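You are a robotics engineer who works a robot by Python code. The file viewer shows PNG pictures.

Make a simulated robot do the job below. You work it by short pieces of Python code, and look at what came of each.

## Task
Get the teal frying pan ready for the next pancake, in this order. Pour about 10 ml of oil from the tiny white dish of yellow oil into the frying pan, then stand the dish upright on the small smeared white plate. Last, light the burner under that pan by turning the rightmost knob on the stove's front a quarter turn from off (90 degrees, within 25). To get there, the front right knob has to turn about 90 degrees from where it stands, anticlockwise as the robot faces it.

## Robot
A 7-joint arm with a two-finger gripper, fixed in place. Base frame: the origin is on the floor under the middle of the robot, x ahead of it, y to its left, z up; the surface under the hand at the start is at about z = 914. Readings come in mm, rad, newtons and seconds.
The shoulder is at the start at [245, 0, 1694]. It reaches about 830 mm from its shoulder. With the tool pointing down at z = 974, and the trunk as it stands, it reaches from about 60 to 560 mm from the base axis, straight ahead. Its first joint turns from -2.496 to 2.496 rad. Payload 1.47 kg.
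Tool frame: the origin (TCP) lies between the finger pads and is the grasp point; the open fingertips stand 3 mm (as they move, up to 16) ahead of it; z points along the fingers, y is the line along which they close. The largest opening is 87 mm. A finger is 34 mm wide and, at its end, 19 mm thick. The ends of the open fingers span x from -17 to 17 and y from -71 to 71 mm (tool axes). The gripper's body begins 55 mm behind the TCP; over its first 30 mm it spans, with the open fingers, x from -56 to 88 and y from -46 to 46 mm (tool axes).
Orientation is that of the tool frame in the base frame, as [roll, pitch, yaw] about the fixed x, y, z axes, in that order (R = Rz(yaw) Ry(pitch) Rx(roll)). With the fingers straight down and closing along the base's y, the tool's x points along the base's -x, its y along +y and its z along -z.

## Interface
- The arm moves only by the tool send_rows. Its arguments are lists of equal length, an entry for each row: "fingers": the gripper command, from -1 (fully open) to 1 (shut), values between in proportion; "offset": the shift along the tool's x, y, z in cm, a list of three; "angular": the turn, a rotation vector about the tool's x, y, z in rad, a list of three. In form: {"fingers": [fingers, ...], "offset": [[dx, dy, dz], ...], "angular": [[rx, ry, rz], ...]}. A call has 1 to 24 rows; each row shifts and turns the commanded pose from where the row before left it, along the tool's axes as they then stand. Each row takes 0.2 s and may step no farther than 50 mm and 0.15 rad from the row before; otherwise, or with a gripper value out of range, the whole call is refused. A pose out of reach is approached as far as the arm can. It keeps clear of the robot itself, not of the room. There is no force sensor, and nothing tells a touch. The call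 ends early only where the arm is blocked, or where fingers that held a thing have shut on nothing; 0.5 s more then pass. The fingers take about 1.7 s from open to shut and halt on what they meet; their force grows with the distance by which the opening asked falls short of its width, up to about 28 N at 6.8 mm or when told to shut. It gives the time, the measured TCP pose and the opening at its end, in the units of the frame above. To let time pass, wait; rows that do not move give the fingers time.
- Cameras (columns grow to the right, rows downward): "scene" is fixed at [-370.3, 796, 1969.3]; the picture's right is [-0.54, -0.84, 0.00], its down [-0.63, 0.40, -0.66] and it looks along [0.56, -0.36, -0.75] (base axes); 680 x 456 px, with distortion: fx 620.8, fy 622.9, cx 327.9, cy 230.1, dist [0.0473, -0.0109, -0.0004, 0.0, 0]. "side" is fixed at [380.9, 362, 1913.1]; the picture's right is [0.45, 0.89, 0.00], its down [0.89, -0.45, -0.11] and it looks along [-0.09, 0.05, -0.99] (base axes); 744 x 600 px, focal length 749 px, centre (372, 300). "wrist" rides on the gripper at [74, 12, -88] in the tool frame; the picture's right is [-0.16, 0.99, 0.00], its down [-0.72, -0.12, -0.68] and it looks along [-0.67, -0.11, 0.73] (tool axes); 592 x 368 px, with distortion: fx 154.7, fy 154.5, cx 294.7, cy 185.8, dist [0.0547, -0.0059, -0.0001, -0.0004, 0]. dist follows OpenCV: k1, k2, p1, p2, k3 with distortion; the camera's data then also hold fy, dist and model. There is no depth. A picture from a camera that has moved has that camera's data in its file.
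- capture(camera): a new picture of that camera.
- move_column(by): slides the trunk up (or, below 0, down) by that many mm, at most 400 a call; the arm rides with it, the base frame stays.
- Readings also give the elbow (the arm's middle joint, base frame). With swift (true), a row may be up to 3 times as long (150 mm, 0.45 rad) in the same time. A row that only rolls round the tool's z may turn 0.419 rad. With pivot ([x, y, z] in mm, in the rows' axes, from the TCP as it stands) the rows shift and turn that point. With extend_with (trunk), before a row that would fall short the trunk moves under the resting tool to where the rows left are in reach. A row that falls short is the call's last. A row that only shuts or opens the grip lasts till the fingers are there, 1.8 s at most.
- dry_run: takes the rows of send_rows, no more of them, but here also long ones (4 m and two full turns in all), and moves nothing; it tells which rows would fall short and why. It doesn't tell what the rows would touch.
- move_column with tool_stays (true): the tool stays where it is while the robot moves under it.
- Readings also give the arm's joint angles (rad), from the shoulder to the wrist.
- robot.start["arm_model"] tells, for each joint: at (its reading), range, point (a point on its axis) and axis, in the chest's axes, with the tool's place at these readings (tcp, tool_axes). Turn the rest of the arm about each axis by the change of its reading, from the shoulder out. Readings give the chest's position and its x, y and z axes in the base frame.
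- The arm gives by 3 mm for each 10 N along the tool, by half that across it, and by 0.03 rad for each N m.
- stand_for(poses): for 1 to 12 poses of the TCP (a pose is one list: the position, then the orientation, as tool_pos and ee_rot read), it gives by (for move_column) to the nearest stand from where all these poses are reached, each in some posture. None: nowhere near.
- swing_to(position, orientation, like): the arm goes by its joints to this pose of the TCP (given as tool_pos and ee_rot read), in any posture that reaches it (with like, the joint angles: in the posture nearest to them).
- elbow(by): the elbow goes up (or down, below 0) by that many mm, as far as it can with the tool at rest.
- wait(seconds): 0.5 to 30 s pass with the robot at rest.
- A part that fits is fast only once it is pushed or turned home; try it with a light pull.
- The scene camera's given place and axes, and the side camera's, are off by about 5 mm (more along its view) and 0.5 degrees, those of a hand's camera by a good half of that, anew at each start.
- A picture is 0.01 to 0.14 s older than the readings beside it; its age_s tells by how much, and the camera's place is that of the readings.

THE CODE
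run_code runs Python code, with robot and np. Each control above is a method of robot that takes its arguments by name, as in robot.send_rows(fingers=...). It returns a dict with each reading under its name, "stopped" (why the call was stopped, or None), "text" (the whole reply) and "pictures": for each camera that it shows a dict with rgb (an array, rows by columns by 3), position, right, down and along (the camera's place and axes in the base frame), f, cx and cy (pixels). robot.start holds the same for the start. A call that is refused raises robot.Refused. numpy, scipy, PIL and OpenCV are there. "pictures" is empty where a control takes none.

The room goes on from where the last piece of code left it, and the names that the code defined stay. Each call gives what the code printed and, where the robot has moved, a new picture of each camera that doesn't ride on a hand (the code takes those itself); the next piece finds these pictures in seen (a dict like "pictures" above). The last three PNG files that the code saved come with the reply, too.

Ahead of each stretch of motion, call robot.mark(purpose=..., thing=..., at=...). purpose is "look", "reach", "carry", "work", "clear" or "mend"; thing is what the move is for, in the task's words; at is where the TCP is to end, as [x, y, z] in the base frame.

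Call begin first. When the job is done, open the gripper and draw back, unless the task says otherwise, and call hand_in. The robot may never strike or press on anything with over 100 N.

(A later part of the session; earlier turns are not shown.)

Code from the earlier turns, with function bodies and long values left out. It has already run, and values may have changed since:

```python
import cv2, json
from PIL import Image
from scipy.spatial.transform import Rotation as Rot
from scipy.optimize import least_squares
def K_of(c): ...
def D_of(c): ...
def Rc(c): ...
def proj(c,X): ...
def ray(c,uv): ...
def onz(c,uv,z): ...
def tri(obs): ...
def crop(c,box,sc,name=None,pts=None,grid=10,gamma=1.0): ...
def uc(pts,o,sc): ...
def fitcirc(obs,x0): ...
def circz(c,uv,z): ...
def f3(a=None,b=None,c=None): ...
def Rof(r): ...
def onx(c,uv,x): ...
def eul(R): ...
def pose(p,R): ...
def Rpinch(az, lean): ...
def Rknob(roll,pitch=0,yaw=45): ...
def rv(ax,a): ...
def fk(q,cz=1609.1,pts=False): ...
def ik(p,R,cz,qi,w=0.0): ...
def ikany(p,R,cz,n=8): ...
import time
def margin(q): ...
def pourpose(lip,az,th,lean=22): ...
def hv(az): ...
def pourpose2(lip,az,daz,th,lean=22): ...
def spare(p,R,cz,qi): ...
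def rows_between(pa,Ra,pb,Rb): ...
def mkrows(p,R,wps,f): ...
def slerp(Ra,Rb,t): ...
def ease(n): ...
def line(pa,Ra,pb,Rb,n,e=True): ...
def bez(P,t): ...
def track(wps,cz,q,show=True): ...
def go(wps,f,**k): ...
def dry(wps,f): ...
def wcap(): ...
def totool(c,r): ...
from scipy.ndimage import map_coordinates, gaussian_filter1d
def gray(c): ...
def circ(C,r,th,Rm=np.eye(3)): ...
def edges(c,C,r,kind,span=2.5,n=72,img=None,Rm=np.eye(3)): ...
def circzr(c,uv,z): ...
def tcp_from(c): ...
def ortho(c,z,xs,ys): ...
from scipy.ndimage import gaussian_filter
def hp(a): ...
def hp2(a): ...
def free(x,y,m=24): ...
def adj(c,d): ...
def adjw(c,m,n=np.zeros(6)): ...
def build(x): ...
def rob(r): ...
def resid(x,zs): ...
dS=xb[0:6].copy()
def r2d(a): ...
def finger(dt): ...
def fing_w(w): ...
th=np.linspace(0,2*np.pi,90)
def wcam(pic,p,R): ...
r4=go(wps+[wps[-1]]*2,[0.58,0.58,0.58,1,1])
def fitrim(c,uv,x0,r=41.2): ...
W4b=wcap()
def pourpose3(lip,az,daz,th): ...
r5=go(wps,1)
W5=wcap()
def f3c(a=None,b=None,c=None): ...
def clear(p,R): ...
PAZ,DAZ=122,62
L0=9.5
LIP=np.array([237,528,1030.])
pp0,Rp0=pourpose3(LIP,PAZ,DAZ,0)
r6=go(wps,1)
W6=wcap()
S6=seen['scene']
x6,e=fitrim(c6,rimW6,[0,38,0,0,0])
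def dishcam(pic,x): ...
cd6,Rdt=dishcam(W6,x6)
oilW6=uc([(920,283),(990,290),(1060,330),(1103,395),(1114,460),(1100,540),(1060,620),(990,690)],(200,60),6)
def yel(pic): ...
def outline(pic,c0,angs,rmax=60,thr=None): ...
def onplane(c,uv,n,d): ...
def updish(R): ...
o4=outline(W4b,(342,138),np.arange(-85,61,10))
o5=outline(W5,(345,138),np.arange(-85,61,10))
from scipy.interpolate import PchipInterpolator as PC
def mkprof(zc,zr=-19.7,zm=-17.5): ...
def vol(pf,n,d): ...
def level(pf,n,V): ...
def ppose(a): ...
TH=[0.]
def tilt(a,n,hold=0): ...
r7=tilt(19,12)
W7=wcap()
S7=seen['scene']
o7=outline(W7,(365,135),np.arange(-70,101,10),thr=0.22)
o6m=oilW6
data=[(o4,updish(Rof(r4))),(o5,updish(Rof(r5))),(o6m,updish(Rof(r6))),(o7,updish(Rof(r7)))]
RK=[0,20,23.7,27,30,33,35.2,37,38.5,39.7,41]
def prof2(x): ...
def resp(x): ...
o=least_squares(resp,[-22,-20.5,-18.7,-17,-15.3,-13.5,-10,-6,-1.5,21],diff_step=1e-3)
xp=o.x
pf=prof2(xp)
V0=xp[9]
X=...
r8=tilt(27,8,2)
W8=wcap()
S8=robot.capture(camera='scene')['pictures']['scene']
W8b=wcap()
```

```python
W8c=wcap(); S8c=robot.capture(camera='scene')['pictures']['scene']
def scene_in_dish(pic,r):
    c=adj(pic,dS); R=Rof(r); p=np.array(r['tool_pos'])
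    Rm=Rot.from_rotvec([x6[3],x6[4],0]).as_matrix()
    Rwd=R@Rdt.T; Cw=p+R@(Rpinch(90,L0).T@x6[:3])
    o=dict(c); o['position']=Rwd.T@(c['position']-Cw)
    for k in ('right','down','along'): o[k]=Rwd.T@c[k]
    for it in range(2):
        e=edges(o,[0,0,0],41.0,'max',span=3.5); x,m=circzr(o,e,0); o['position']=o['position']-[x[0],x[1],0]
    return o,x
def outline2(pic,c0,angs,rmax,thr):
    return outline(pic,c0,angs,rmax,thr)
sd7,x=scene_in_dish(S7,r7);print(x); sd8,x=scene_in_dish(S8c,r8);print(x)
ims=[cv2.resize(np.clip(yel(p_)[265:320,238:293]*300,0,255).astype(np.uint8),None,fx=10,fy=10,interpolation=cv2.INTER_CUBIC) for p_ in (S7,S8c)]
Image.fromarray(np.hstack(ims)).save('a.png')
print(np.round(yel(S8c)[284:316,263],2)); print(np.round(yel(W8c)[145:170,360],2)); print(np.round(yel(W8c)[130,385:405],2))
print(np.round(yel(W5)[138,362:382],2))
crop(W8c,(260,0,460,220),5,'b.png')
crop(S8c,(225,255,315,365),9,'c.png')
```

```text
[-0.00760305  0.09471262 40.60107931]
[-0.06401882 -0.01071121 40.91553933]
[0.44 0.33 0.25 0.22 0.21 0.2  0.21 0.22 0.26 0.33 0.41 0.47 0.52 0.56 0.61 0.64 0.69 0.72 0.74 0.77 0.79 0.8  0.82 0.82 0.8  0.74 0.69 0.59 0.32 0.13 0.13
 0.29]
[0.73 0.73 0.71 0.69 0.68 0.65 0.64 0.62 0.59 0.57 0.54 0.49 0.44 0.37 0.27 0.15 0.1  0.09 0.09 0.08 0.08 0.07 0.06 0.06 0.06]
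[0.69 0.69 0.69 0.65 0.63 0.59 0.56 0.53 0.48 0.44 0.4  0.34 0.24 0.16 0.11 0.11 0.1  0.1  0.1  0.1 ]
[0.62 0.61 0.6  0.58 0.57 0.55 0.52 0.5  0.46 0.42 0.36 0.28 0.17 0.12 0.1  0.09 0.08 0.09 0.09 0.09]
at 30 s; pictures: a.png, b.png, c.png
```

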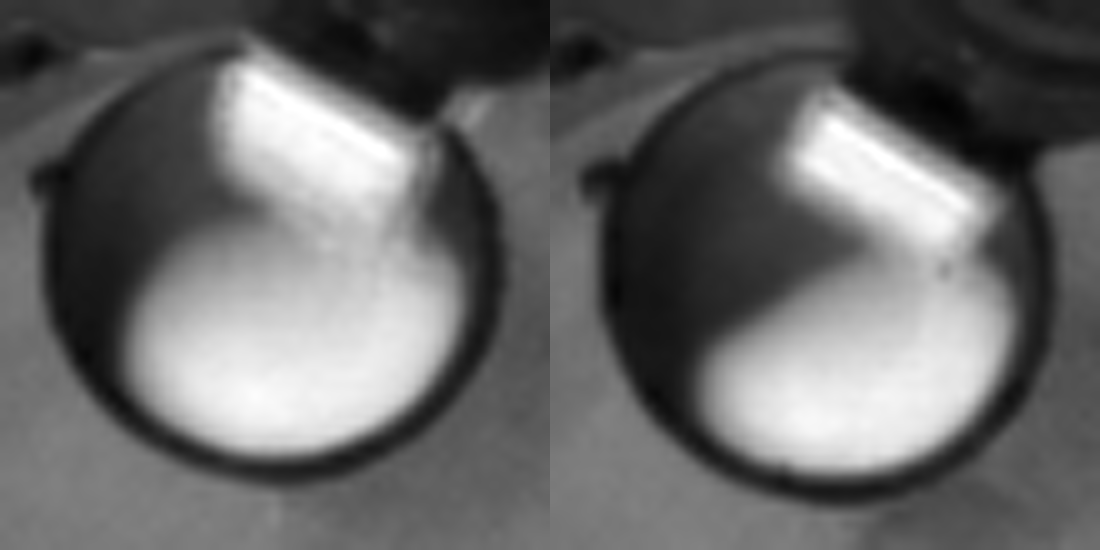

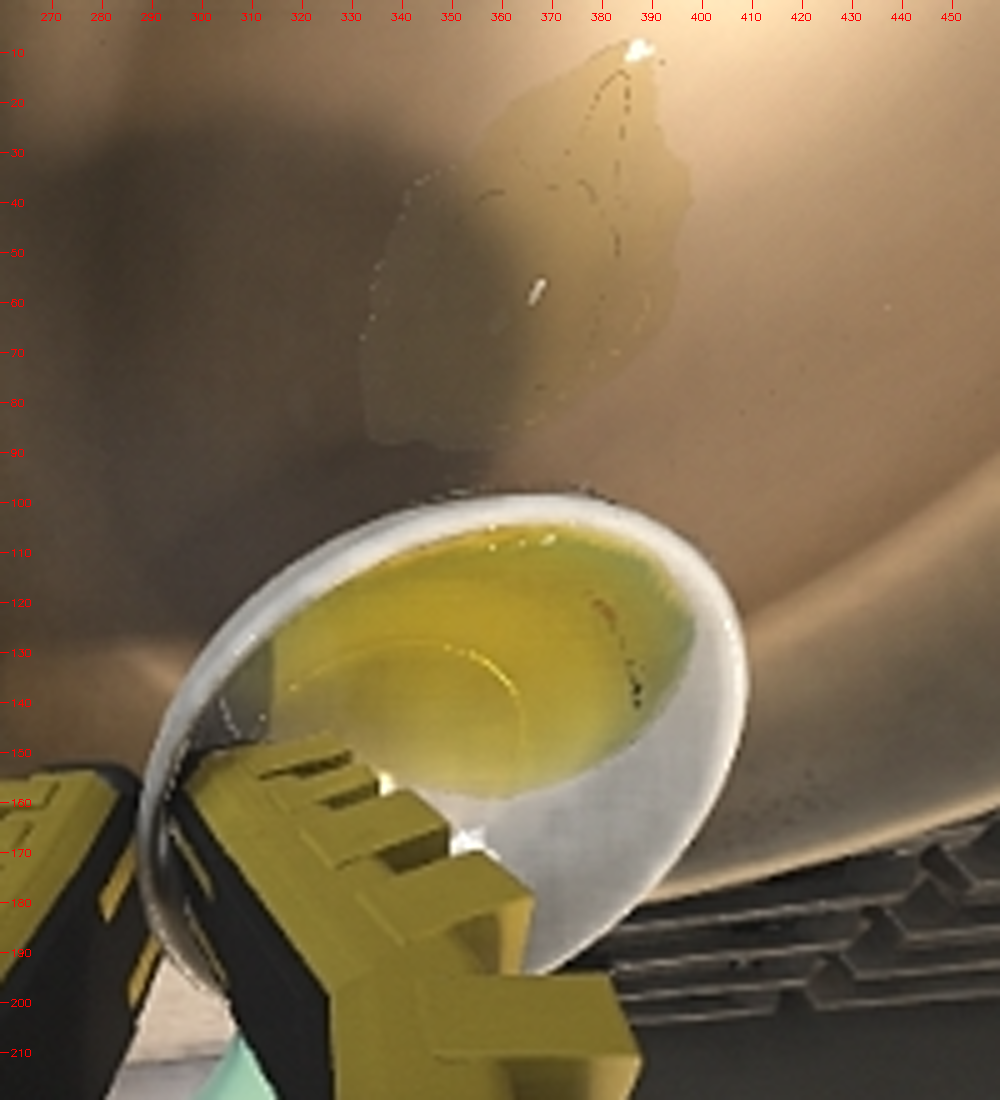

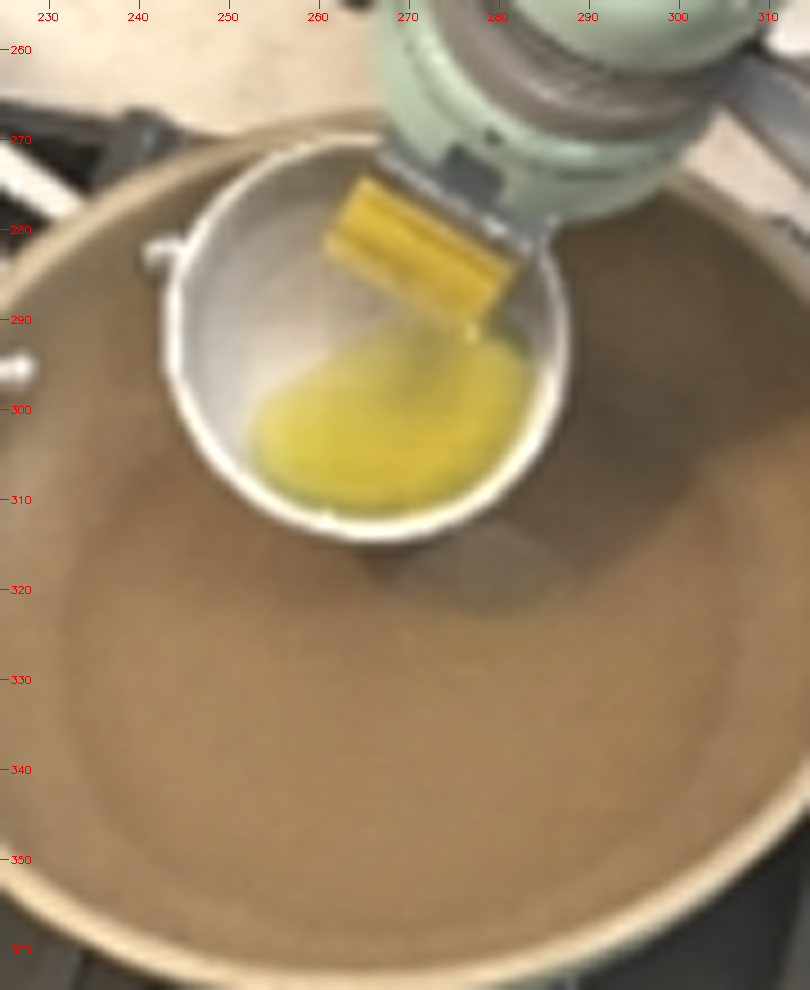

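```python
def outl(pic,c0,angs,rmax=60,t0=0.32,add=0.11):
    y=gaussian_filter(yel(pic),0.4); out=[]
    for a in np.radians(angs):
        t=np.arange(2,rmax,0.1); u=c0[0]+t*np.cos(a); v=c0[1]+t*np.sin(a); pr=map_coordinates(y,[v,u],order=1)
        i=np.argmax(pr<t0)
        if i==0: continue
        bg=pr[i:i+35].min(); j=np.argmax(pr<bg+add)
        out.append((u[j],v[j]))
    return np.array(out)
D4=[(cd6,outl(W4b,(342,138),np.arange(-75,61,10)))]
D5=[(cd6,outl(W5,(345,138),np.arange(-65,61,10)))]
D7=[(cd6,outl(W7,(365,135),np.arange(-60,101,10))),(sd7,outl(S7,(266,298),np.arange(-20,241,12),30))]
D8=[(cd6,outl(W8c,(365,132),np.arange(-50,126,10))),(sd8,outl(S8c,(268,301),np.arange(-30,251,12),30))]
D8a=[(cd6,outl(W8,(365,132),np.arange(-10,121,10))),(sd8,outl(S8,(268,301),np.r_[-30:20:12,140:251:12],30))]
sets=[(D4,updish(Rof(r4)),0),(D5,updish(Rof(r5)),0),(D7,updish(Rof(r7)),0),(D8a,updish(Rof(r8)),1),(D8,updish(Rof(r8)),2)]
RK=[0,12,20,23.7,27,30,33,35.2,37,38.5,39.7,41]
def prof2(x): return PC(RK,np.r_[x[0],x[0:10],0])
def lres(pf,D,n_,d):
    r=[]
    for c,o_ in D:
        X=onplane(c,o_,n_,d); rr=np.minimum(np.hypot(X[:,0],X[:,1]),41); r+=list((X[:,2]-pf(rr))/np.sqrt(1+pf(rr,1)**2)/0.35)
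    return r
def resp(x,sets):
    pf=prof2(x); r=[]
    for D,n_,k in sets:
        n_=n_+[x[11],x[12],0]; n_=n_/np.linalg.norm(n_)
        r+=lres(pf,D,n_,level(pf,n_,x[10]-(x[12+k] if k else 0)))
    sl=np.arctan(np.diff(x[2:10])/np.diff(RK[3:11])); r+=list(np.diff(sl,2)/0.15)
    r+=[(x[0]-x[1])/0.7,(x[1]-x[2]+1)/1.0,(x[9]+1.5)/1.,x[11]/0.015,x[12]/0.015]
    return np.array(r)
def jac_(f,x,*a):
    f0=f(x,*a); return np.array([(f(x+1e-3*e,*a)-f0)/1e-3 for e in np.eye(len(x))]).T
xi=np.array([-24.5,-24.5,-23,-21,-19,-17,-15,-12,-6.5,-1.5,24,0,0,2,4.])
o=least_squares(resp,xi,jac=lambda x,s_:jac_(resp,x,s_),args=(sets,),loss='soft_l1',x_scale='jac'); xp=o.x; print(np.round(xp,2),o.cost); print(np.round(o.fun,1))
print('sd',np.round(np.sqrt(np.diag(np.linalg.inv(o.jac.T@o.jac))),2))
pf=prof2(xp);V0=xp[10]
def nn(R): n_=updish(R)+[xp[11],xp[12],0]; return n_/np.linalg.norm(n_)
n8=nn(Rof(r8)); d8=level(pf,n8,V0-xp[-1]); head=d8+40.5*np.hypot(*n8[:2]); print('tilt',np.degrees(np.arccos(n8[2])),'head',head)
for a in range(27,38): 
    n_=nn(rv(hv(PAZ+DAZ+90),np.radians(a-27))@Rof(r8)); print(a,round(V0-vol(pf,n_,head-40.5*np.hypot(*n_[:2])),1),end=' | ')
pud=uc([(635,38),(655,60),(660,125),(692,180),(678,250),(665,320),(600,380),(520,440),(370,440),(362,330),(385,245),(415,185),(470,160),(510,100)],(260,0),5)
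X=onz(wcam(W8c,np.array(r8['tool_pos']),Rof(r8)),pud,957); print('\npuddle area',cv2.contourArea(X[:,:2].astype(np.float32)),X.mean(0))
```

```text
Traceback (most recent call last):
  File "code37", line 34, in <module>
    o=least_squares(resp,xi,jac=lambda x,s_:jac_(resp,x,s_),args=(sets,),loss='soft_l1',x_scale='jac'); xp=o.x; print(np.round(xp,2),o.cost); print(np.round(o.fun,1))
  File "code37", line 27, in resp
    r+=lres(pf,D,n_,level(pf,n_,x[10]-(x[12+k] if k else 0)))
                    ~~~~~^^^^^^^^^^^^^^^^^^^^^^^^^^^^^^^^^^^
  File "code32", line 17, in level
    def level(pf,n,V): return brentq(lambda d:vol(pf,n,d)-V,-40,10)
                              ~~~~~~^^^^^^^^^^^^^^^^^^^^^^^^^^^^^^^
ValueError: f(a) and f(b) must have different signs
at 30 s; pictures: none, as the robot has not moved
```

```python
def fitall(sets,xi):
    lo=np.r_[xi[:10]-6,16,-0.1,-0.1,np.full(len(xi)-13,-3.)]; hi=np.r_[xi[:10]+6,36,0.1,0.1,np.full(len(xi)-13,15.)]
    o=least_squares(resp,xi,jac=lambda x,s_:jac_(resp,x,s_),args=(sets,),bounds=(lo,hi),x_scale='jac',max_nfev=25)
    o=least_squares(resp,o.x,jac=lambda x,s_:jac_(resp,x,s_),args=(sets,),bounds=(lo,hi),loss='soft_l1',x_scale='jac',max_nfev=25)
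    print(np.round(o.x,2),o.cost); print('sd',np.round(np.sqrt(np.diag(np.linalg.inv(o.jac.T@o.jac))),2)); return o
o=fitall(sets,xi); xp=o.x
pf=prof2(xp);V0=xp[10]
def nn(R): n_=updish(R)+[xp[11],xp[12],0]; return n_/np.linalg.norm(n_)
for D,n_,k in sets:
    n_=n_+[xp[11],xp[12],0]; n_/=np.linalg.norm(n_); d=level(pf,n_,V0-(xp[12+k] if k else 0))
    for cd in D: print(np.round(np.array(lres(pf,[cd],n_,d))*0.35,1))
n8=nn(Rof(r8)); d8=level(pf,n8,V0-xp[-1]); head=d8+40.5*np.hypot(*n8[:2]); print('tilt',np.degrees(np.arccos(n8[2])),'head',head)
for a in range(27,38): 
    n_=nn(rv(hv(PAZ+DAZ+90),np.radians(a-27))@Rof(r8)); print(a,round(V0-vol(pf,n_,head-40.5*np.hypot(*n_[:2])),1),end=' | ')
pud=uc([(635,38),(655,60),(660,125),(692,180),(678,250),(665,320),(600,380),(520,440),(370,440),(362,330),(385,245),(415,185),(470,160),(510,100)],(260,0),5)
X=onz(wcam(W8c,np.array(r8['tool_pos']),Rof(r8)),pud,957); print('\npuddle area',cv2.contourArea(X[:,:2].astype(np.float32)),X.mean(0))
```

```text
[-21.4  -21.43 -21.78 -20.06 -18.19 -16.3  -13.79  -9.48  -5.03  -0.83  20.44   0.     0.01   2.58   4.45] 48.62815792305873
sd [0.23 0.35 0.27 0.25 0.21 0.23 0.33 0.41 0.38 0.36 0.36 0.   0.   0.31 0.29]
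[-0.4 -0.6 -0.6 -0.5 -0.3 -0.1 -0.2 -0.5 -0.4 -0.3 -0.1 -0.1 -0.6 -0.6]
[ 0.3  0.2  0.1  0.1  0.2  0.2  0.3  0.5  0.5  0.3  0.4 -0.   0.2]
[-0.2 -0.2  0.2  0.3  0.3  0.2  0.3  0.3  0.2  0.1  0.   0.2 -0.2 -0.1 -0.  -0.   0.4]
[-1.3 -0.7 -0.5 -0.1 -0.  -0.1  0.   0.1  0.   0.   0.3  0.4  0.6  0.9  0.9  0.2  0.2  0.3  0.9 -0.  -0.6 -0.3]
[ 0.5  0.5 -0.  -0.2 -0.3 -0.4 -0.4 -0.4 -0.2 -0.1  0.1  0.4  0.3  0.1]
[ 0.  -0.4 -0.1  0.2  0.4 -0.2 -0.2  0.1 -0.   0.8  0.1 -0.1 -0.1 -0.1  0.1]
[ 0.4  0.2  0.  -0.1  0.2  0.1  0.2  0.1 -0.2 -0.3 -0.2 -0.1 -0.4 -0.4 -0.   0.1  0.3  0.1]
[-0.1 -0.7 -0.2 -0.1  0.1  0.3  0.4  0.3  0.  -0.4 -0.7 -0.4 -0.1  0.1 -0.1 -0.1  0.1 -0.2  0.7  0.1  0.   0.  -0.   0. ]
tilt 26.341293895582865 head 0.2731177275568548
27 4.5 | 28 5.6 | 29 6.7 | 30 7.7 | 31 8.7 | 32 9.5 | 33 10.3 | 34 11.1 | 35 11.8 | 36 12.4 | 37 13.0 | 
puddle area 1281.6412521449383 [236.64631489 523.96765292 957.        ]
at 30 s; pictures: none, as the robot has not moved
```

```python
r9=tilt(33,9,9)
W9a=wcap()
crop(W9a,(260,0,460,220),5,'a.png',pts=proj(cd6,circ([0,0,0],41.2,th)))
```

```text
16.9 every row is in reach
time_s: 34.0
tool_pos: [291.9, 497.2, 1031.6]
ee_rot: [-3.015, 0.503, -2.51]
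width: 0.0
joint angles: [-0.93, 0.552, -0.531, -0.026, -0.445, -0.511, 1.412]
elbow: [240.0, 311.3, 1253.1]
joints allow a turn about the tool's z of: [2.094, -4.363]
trunk travel left (down, up): [-684.0, 556.0]
chest position: [-0.2, 1.2, 1309.9]
chest axes: [[1.0, 0.0, -0.0001], [0.0, 1.0, -0.0001], [0.0001, 0.0001, 1.0]] | stopped None
err [ 0.7 -1.5 -0.1] [ 0.003  0.001 -0.002]
at 34 s; pictures: scene, side, a.png
```

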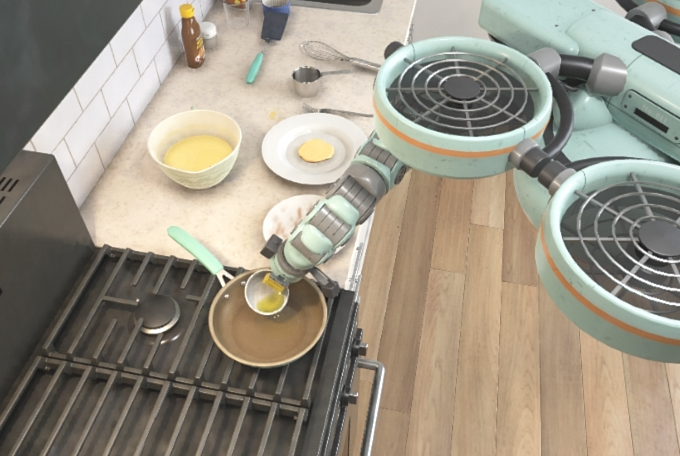

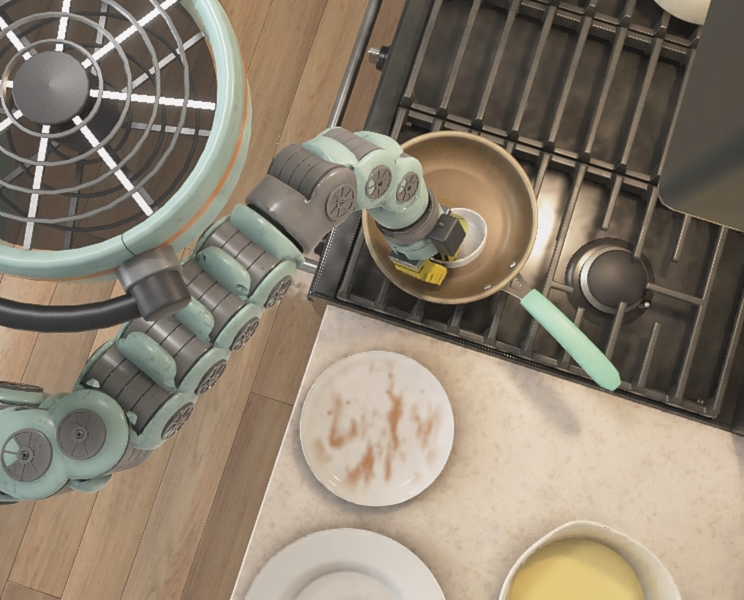

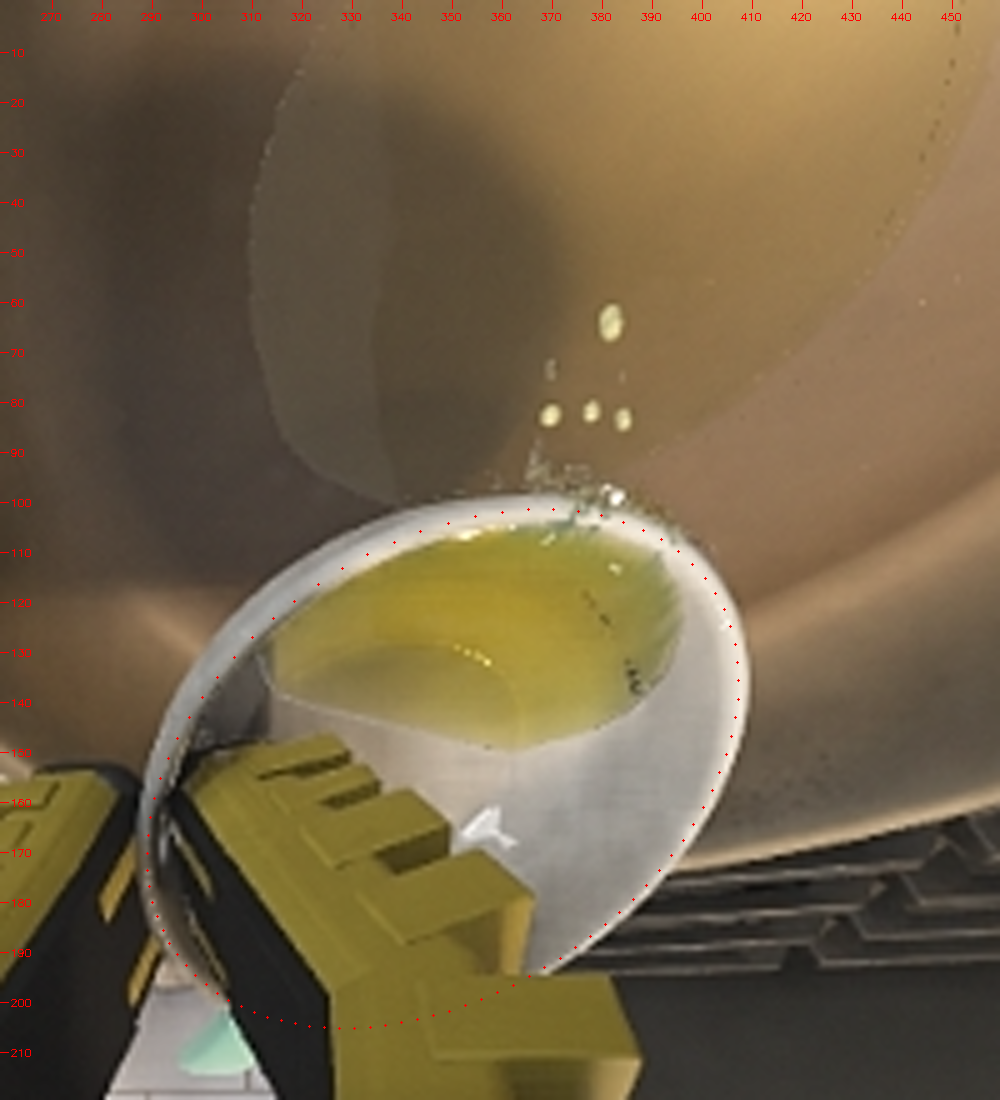

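```python
W9=wcap(); S9=robot.capture(camera='scene')['pictures']['scene']
sd9,x=scene_in_dish(S9,r9)
D9=[(cd6,outl(W9,(365,128),np.arange(-40,146,10))),(sd9,outl(S9,(268,304),np.arange(-30,262,12),30))]
sets2=sets+[(D9,updish(Rof(r9)),3)]
o=fitall(sets2,np.r_[xp,10]); xp2=o.x
crop(W9,(260,0,460,220),5,'b.png',pts=D9[0][1])
crop(S9,(225,255,315,365),9,'c.png',pts=D9[1][1])
```

```text
[-21.86 -21.89 -21.89 -20.28 -18.42 -16.44 -13.9   -9.82  -5.47  -1.35  20.54   0.     0.     2.72   4.58  11.37] 73.58695654640147
sd [0.2  0.21 0.22 0.23 0.19 0.21 0.3  0.38 0.37 0.29 0.35 0.   0.   0.31 0.29 0.28]
at 36 s; pictures: b.png, c.png
```

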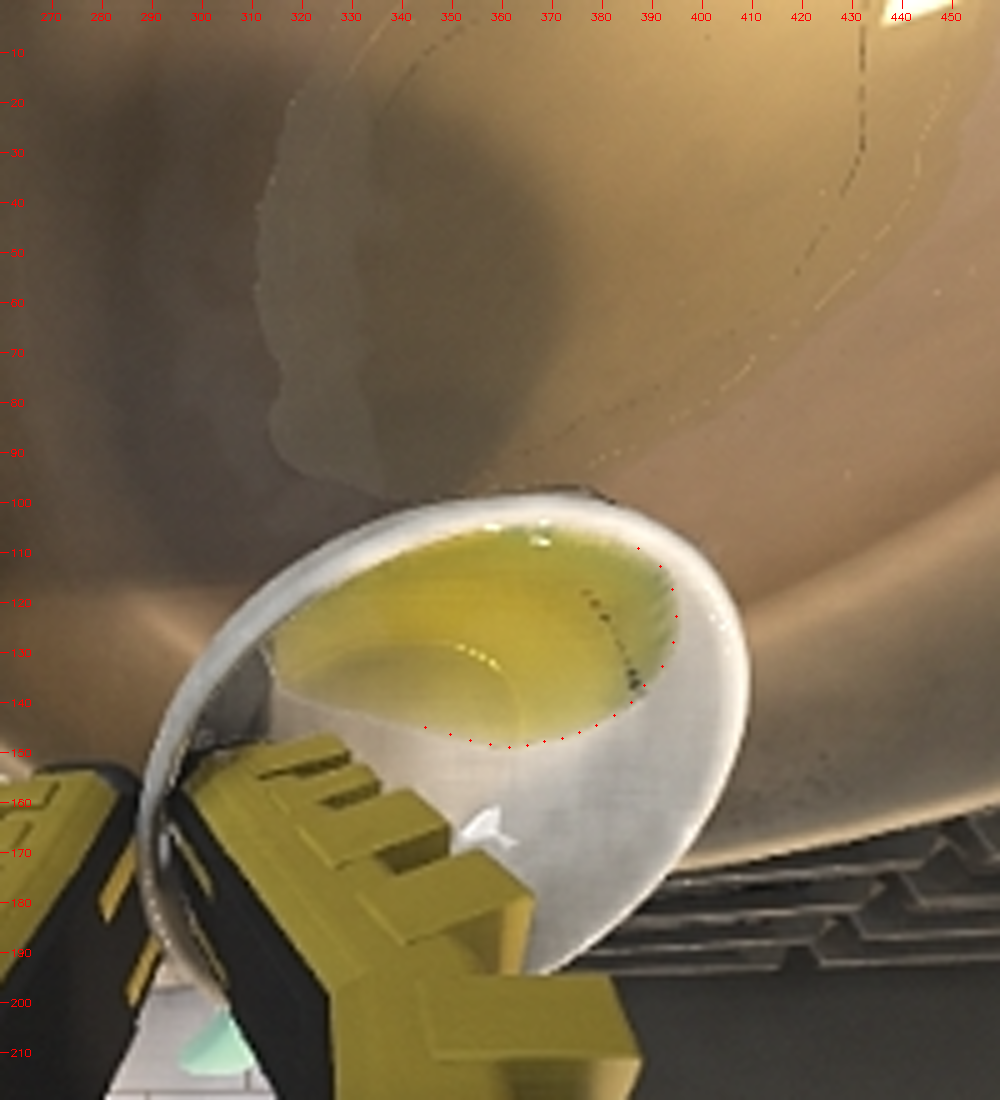

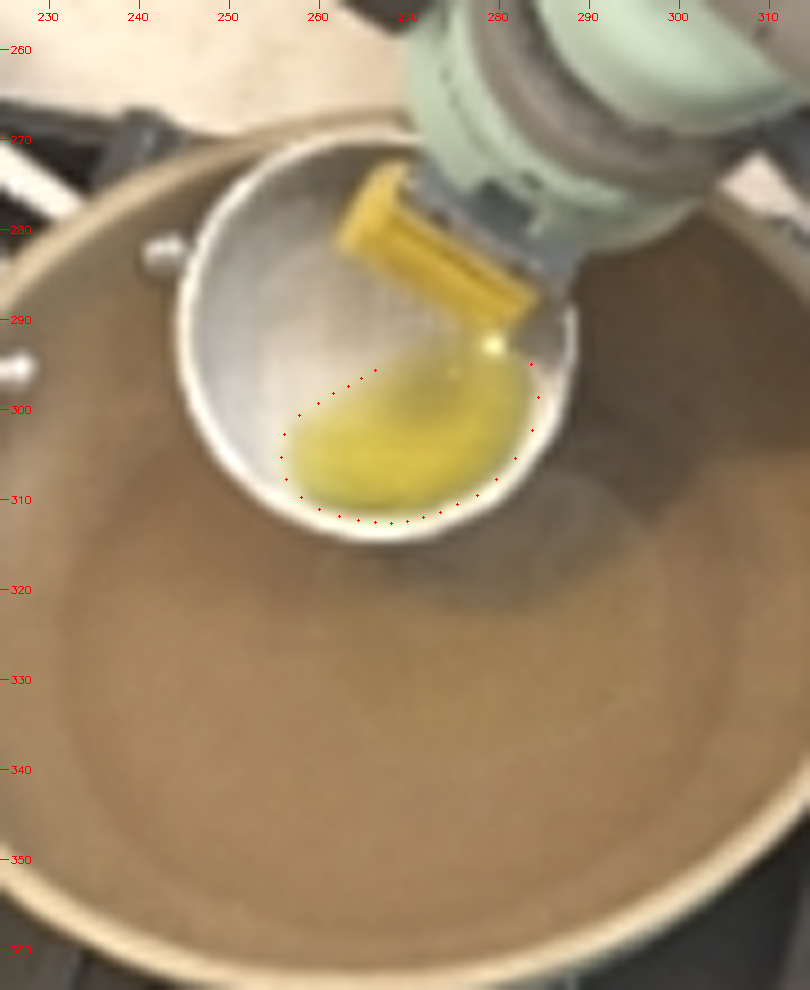

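```python
robot.mark(purpose='work',thing='right the dish of oil over the frying pan',at=[float(v) for v in pp0])
r10=tilt(0,14,2)
W10=wcap()
crop(W10,(260,0,460,220),5,'a.png',pts=proj(cd6,circ([0,0,0],41.2,th)))
```

```text
13.6 every row is in reach
time_s: 39.8
tool_pos: [299.6, 498.3, 1029.8]
ee_rot: [2.976, -0.003, -2.586]
width: 0.0
joint angles: [-0.787, 0.483, -0.421, 0.08, -0.007, -0.557, 1.061]
elbow: [326.7, 306.9, 1237.2]
joints allow a turn about the tool's z of: [2.094, -4.014]
trunk travel left (down, up): [-684.0, 556.0]
chest position: [-0.2, -0.2, 1308.3]
chest axes: [[1.0, 0.0, -0.0001], [0.0, 1.0, -0.0001], [0.0001, 0.0001, 1.0]] | stopped None
err [-0.8 -1.   1. ] [-0.002  0.002 -0.003]
at 40 s; pictures: scene, side, a.png
```

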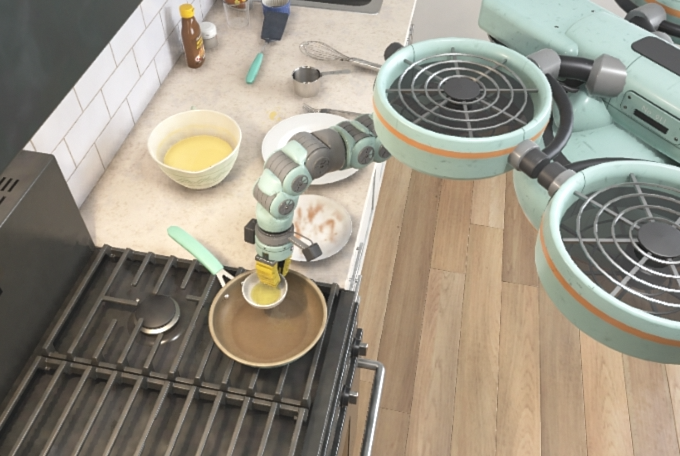

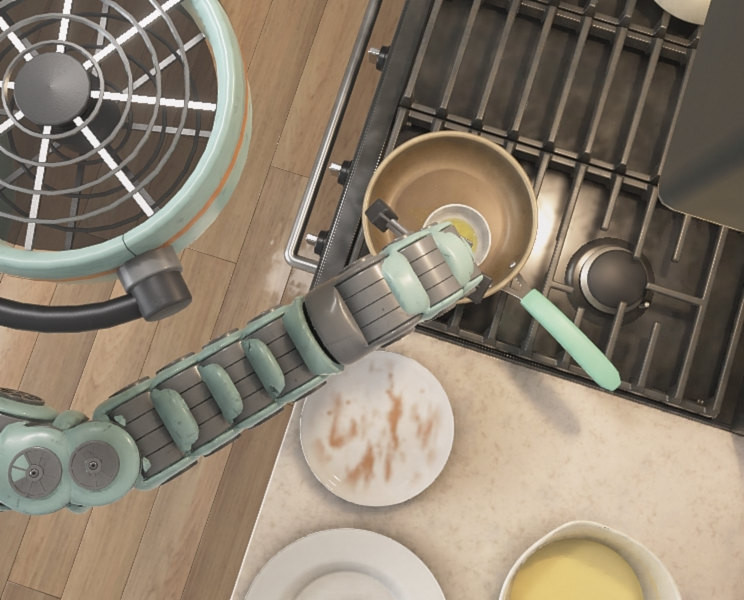

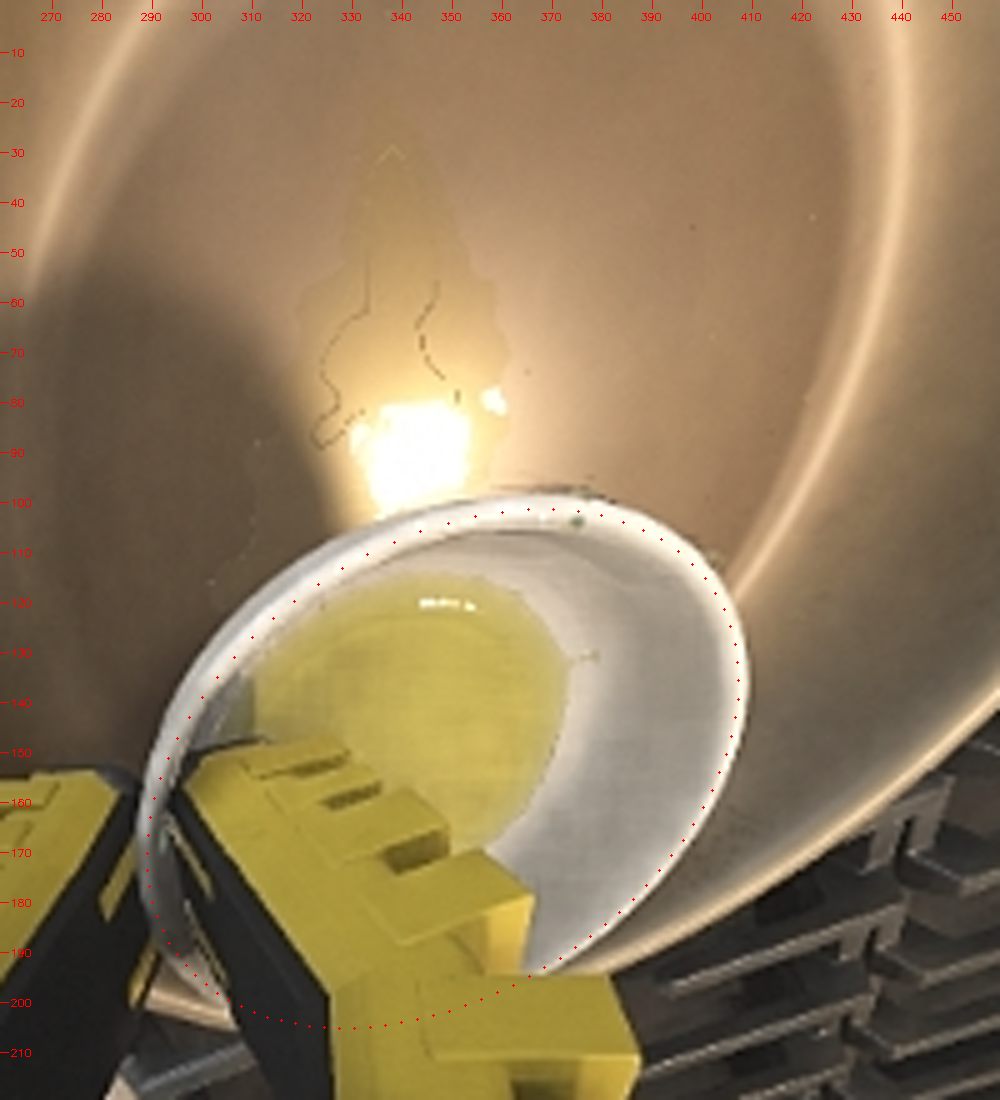

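```python
W10b=wcap(); S10=robot.capture(camera='scene')['pictures']['scene']
sd10,x=scene_in_dish(S10,r10)
D10=[(cd6,outl(W10b,(348,138),np.arange(-120,66,10)))]
o=fitall(sets2+[(D10,updish(Rof(r10)),4)],np.r_[xp2,11]); xp3=o.x
for z in (-16,-17,-18,-19): print(z,np.round(np.linalg.norm(onz(cd6,D10[0][1],z)[:,:2],axis=1),1))
crop(W10b,(260,0,460,220),5,'b.png',pts=D10[0][1])
crop(S10,(215,255,325,365),9,'c.png')
```

```text
[-21.88 -21.87 -21.86 -20.2  -18.44 -16.43 -13.86  -9.76  -5.45  -1.37  20.47   0.     0.     2.7    4.55  11.33  13.8 ] 84.22662722054656
sd [0.22 0.26 0.23 0.22 0.19 0.21 0.3  0.39 0.37 0.29 0.33 0.   0.   0.31 0.29 0.28 0.4 ]
-16 [30.4 30.4 26.3 26.3 29.8 29.4 29.4 28.9 29.2 28.6 28.2 28.1 27.8 27.1 27.1 26.6 26.3 26.1 25.8]
-17 [30.  30.  25.9 26.  29.5 29.2 29.3 28.9 29.2 28.7 28.4 28.4 28.3 27.6 27.7 27.4 27.1 27.  26.8]
-18 [29.5 29.7 25.5 25.6 29.3 29.  29.2 28.8 29.3 28.9 28.7 28.8 28.8 28.2 28.4 28.1 27.9 27.9 27.8]
-19 [29.1 29.3 25.2 25.3 29.  28.8 29.1 28.8 29.4 29.1 29.  29.2 29.3 28.8 29.1 28.9 28.8 28.8 28.7]
at 40 s; pictures: b.png, c.png
```

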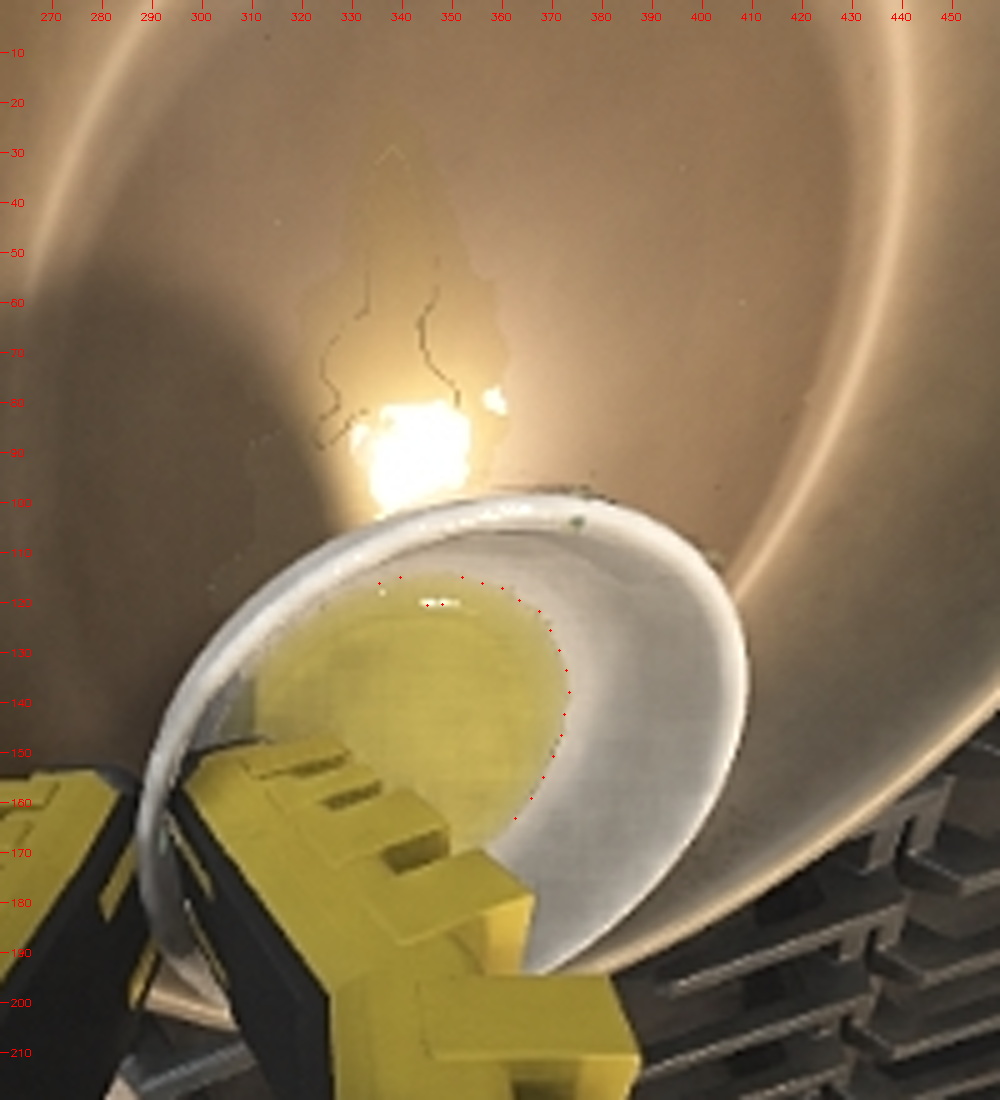

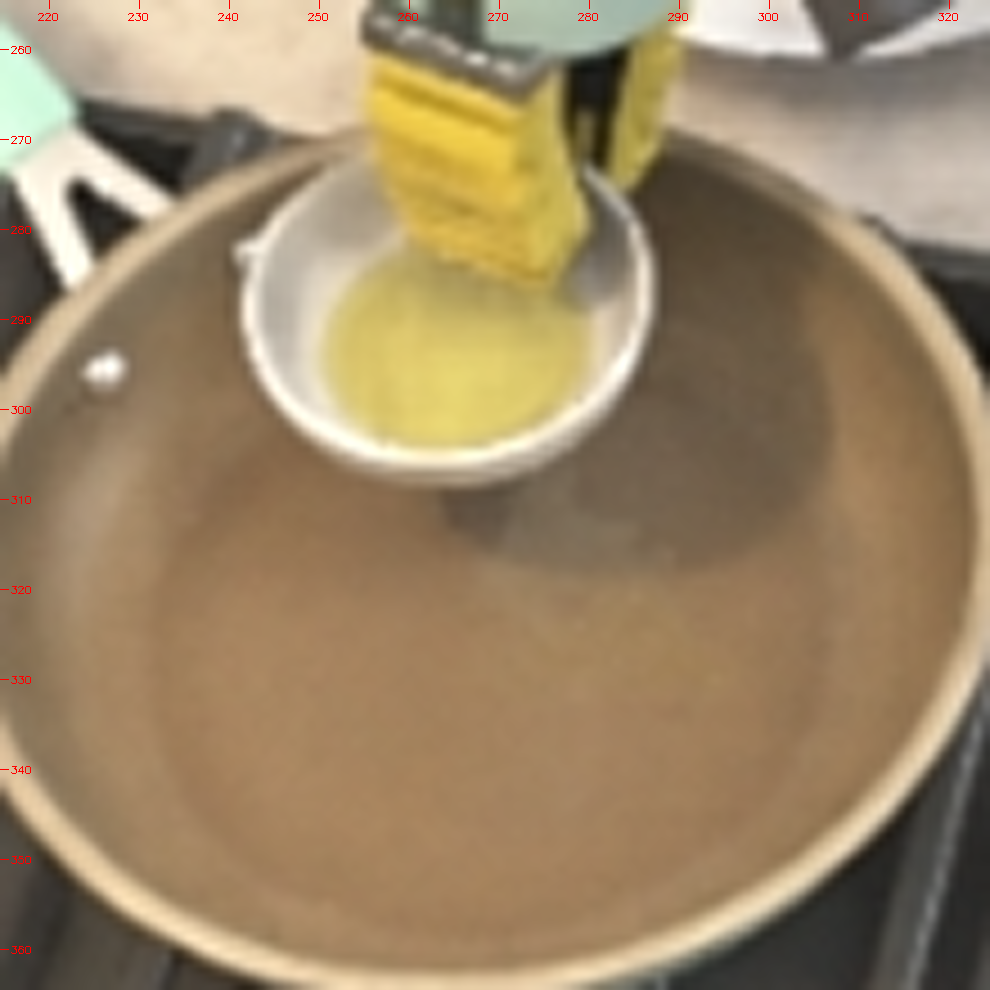

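```python
r11=robot.wait(seconds=2)
W11=wcap(); S11=robot.capture(camera='scene')['pictures']['scene']
crop(W11,(260,0,460,220),5,'b.png')
crop(S11,(215,255,325,365),9,'c.png')
```

```text
at 42 s; pictures: scene, side, b.png, c.png
```

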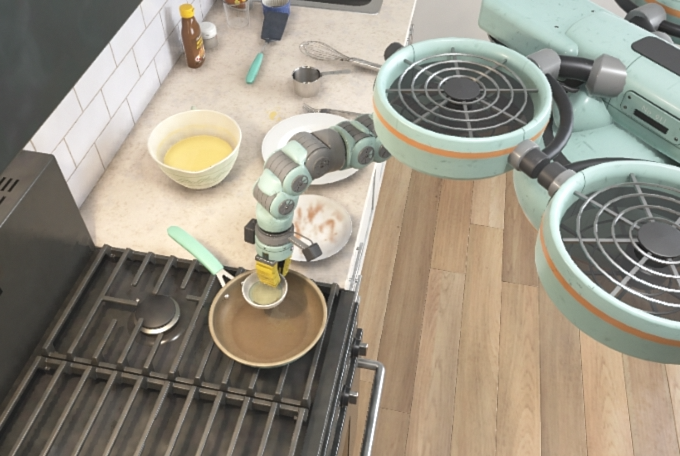

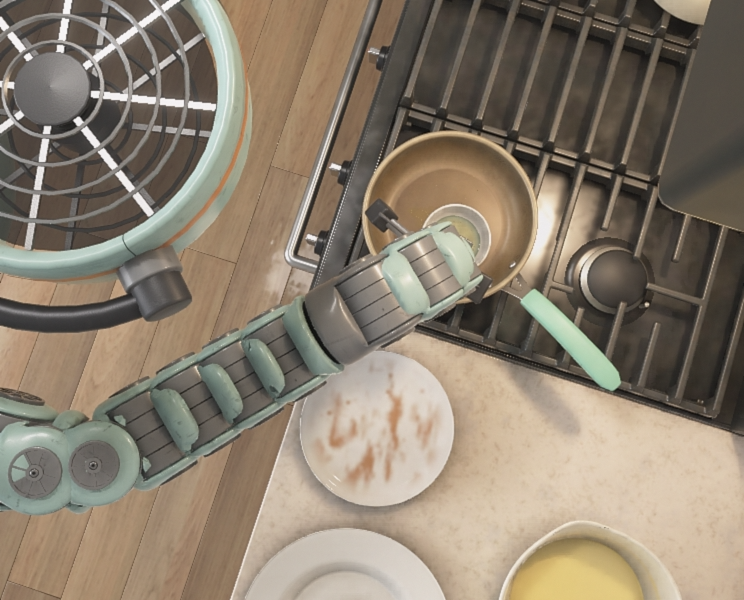

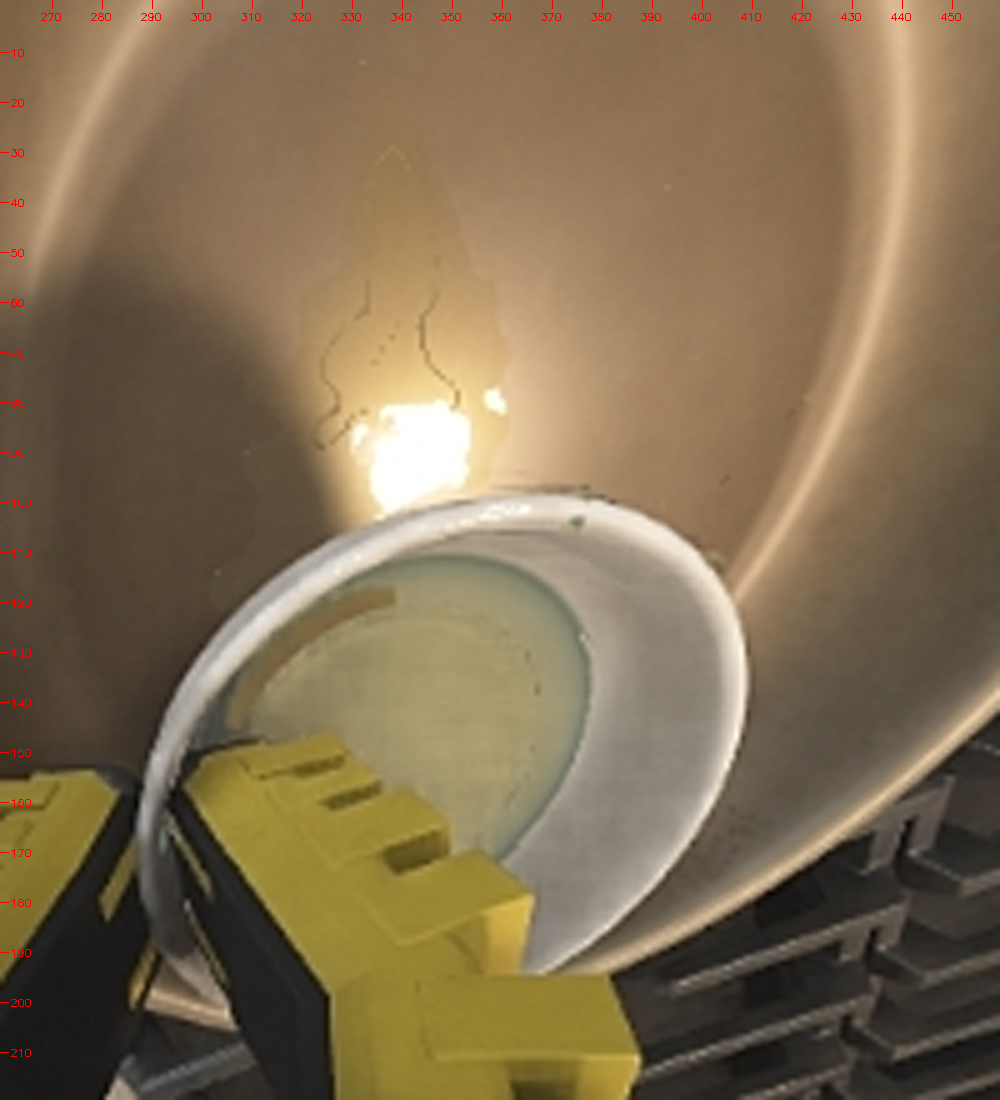

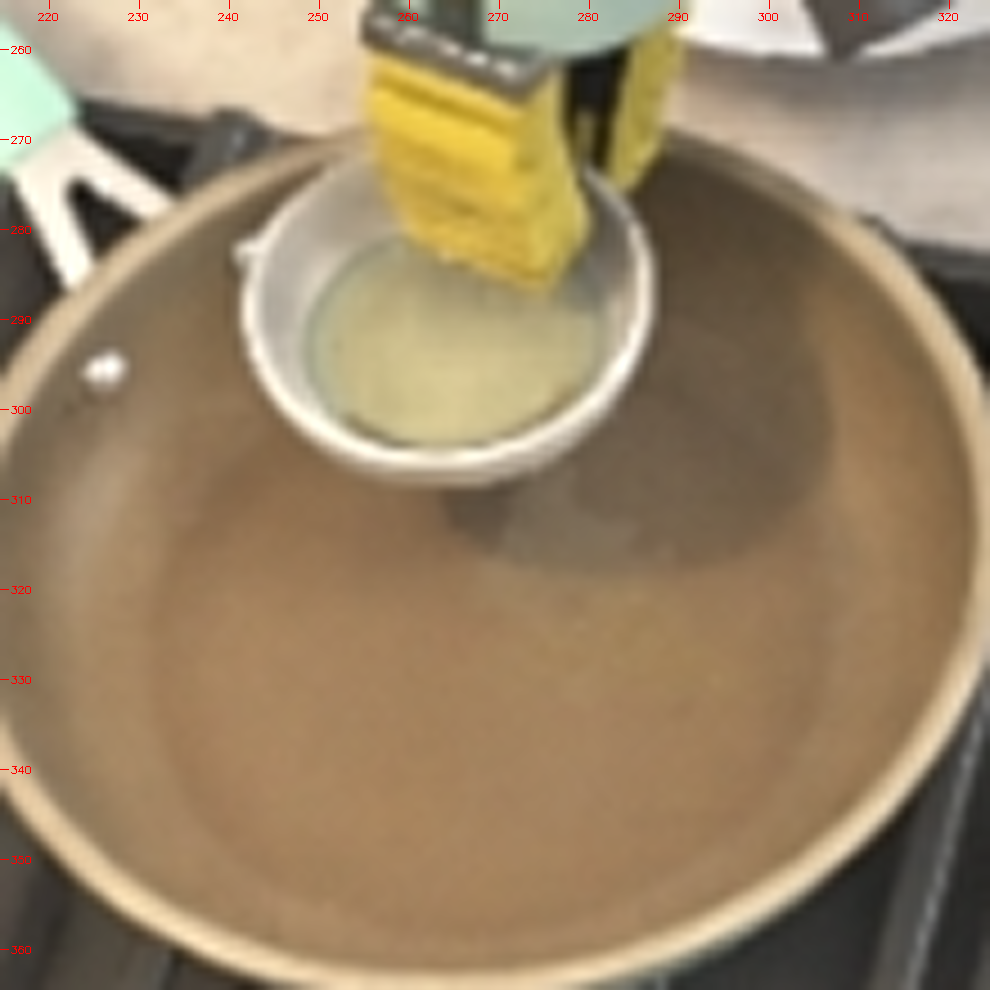

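```python
def lvl(pic,r0,z0,name):
    c=dict(cd6); c['rgb']=pic['rgb']
    e=edges(c,[0,0,z0],r0,'up',span=2.5,n=144,img=pic['rgb'][:,:,2].astype(float))
    e=e[(e[:,0]>350)&(e[:,1]<168)]
    o=least_squares(lambda x:np.linalg.norm(onz(c,e,x[1])[:,:2],axis=1)-x[0],[r0,z0],loss='soft_l1',f_scale=0.2)
    crop(pic,(285,90,415,205),8,name,pts=e)
    print(np.round(o.x,2),len(e),np.round(np.std(o.fun),2)); return o.x
a=lvl(W6,35,-13.7,'a.png'); b=lvl(W11,31.5,-17.3,'b.png')
print('poured',np.pi/3*(a[1]-b[1])*(a[0]**2+a[0]*b[0]+b[0]**2)/1000)
for pic,r,r0,z0 in ((S6,r6,35,-13),(S11,r10,31.5,-17)):
    sd,_=scene_in_dish(pic,r); e=edges(sd,[0,0,z0],r0,'up',span=3.5,n=72,img=pic['rgb'][:,:,2].astype(float)); e=e[(e[:,0]<257)&(e[:,1]<295)]
    o=least_squares(lambda x:np.linalg.norm(onz(sd,e,x[0])[:,:2],axis=1)-(a[0] if r0==35 else b[0]),[z0]); print(o.x,len(e))
```

```text
[ 35.13 -13.57] 46 0.11
[ 32.18 -18.12] 47 0.16
poured 16.188178761969525
[-10.99181706] 15
[-15.4235006] 13
at 42 s; pictures: a.png, b.png
```

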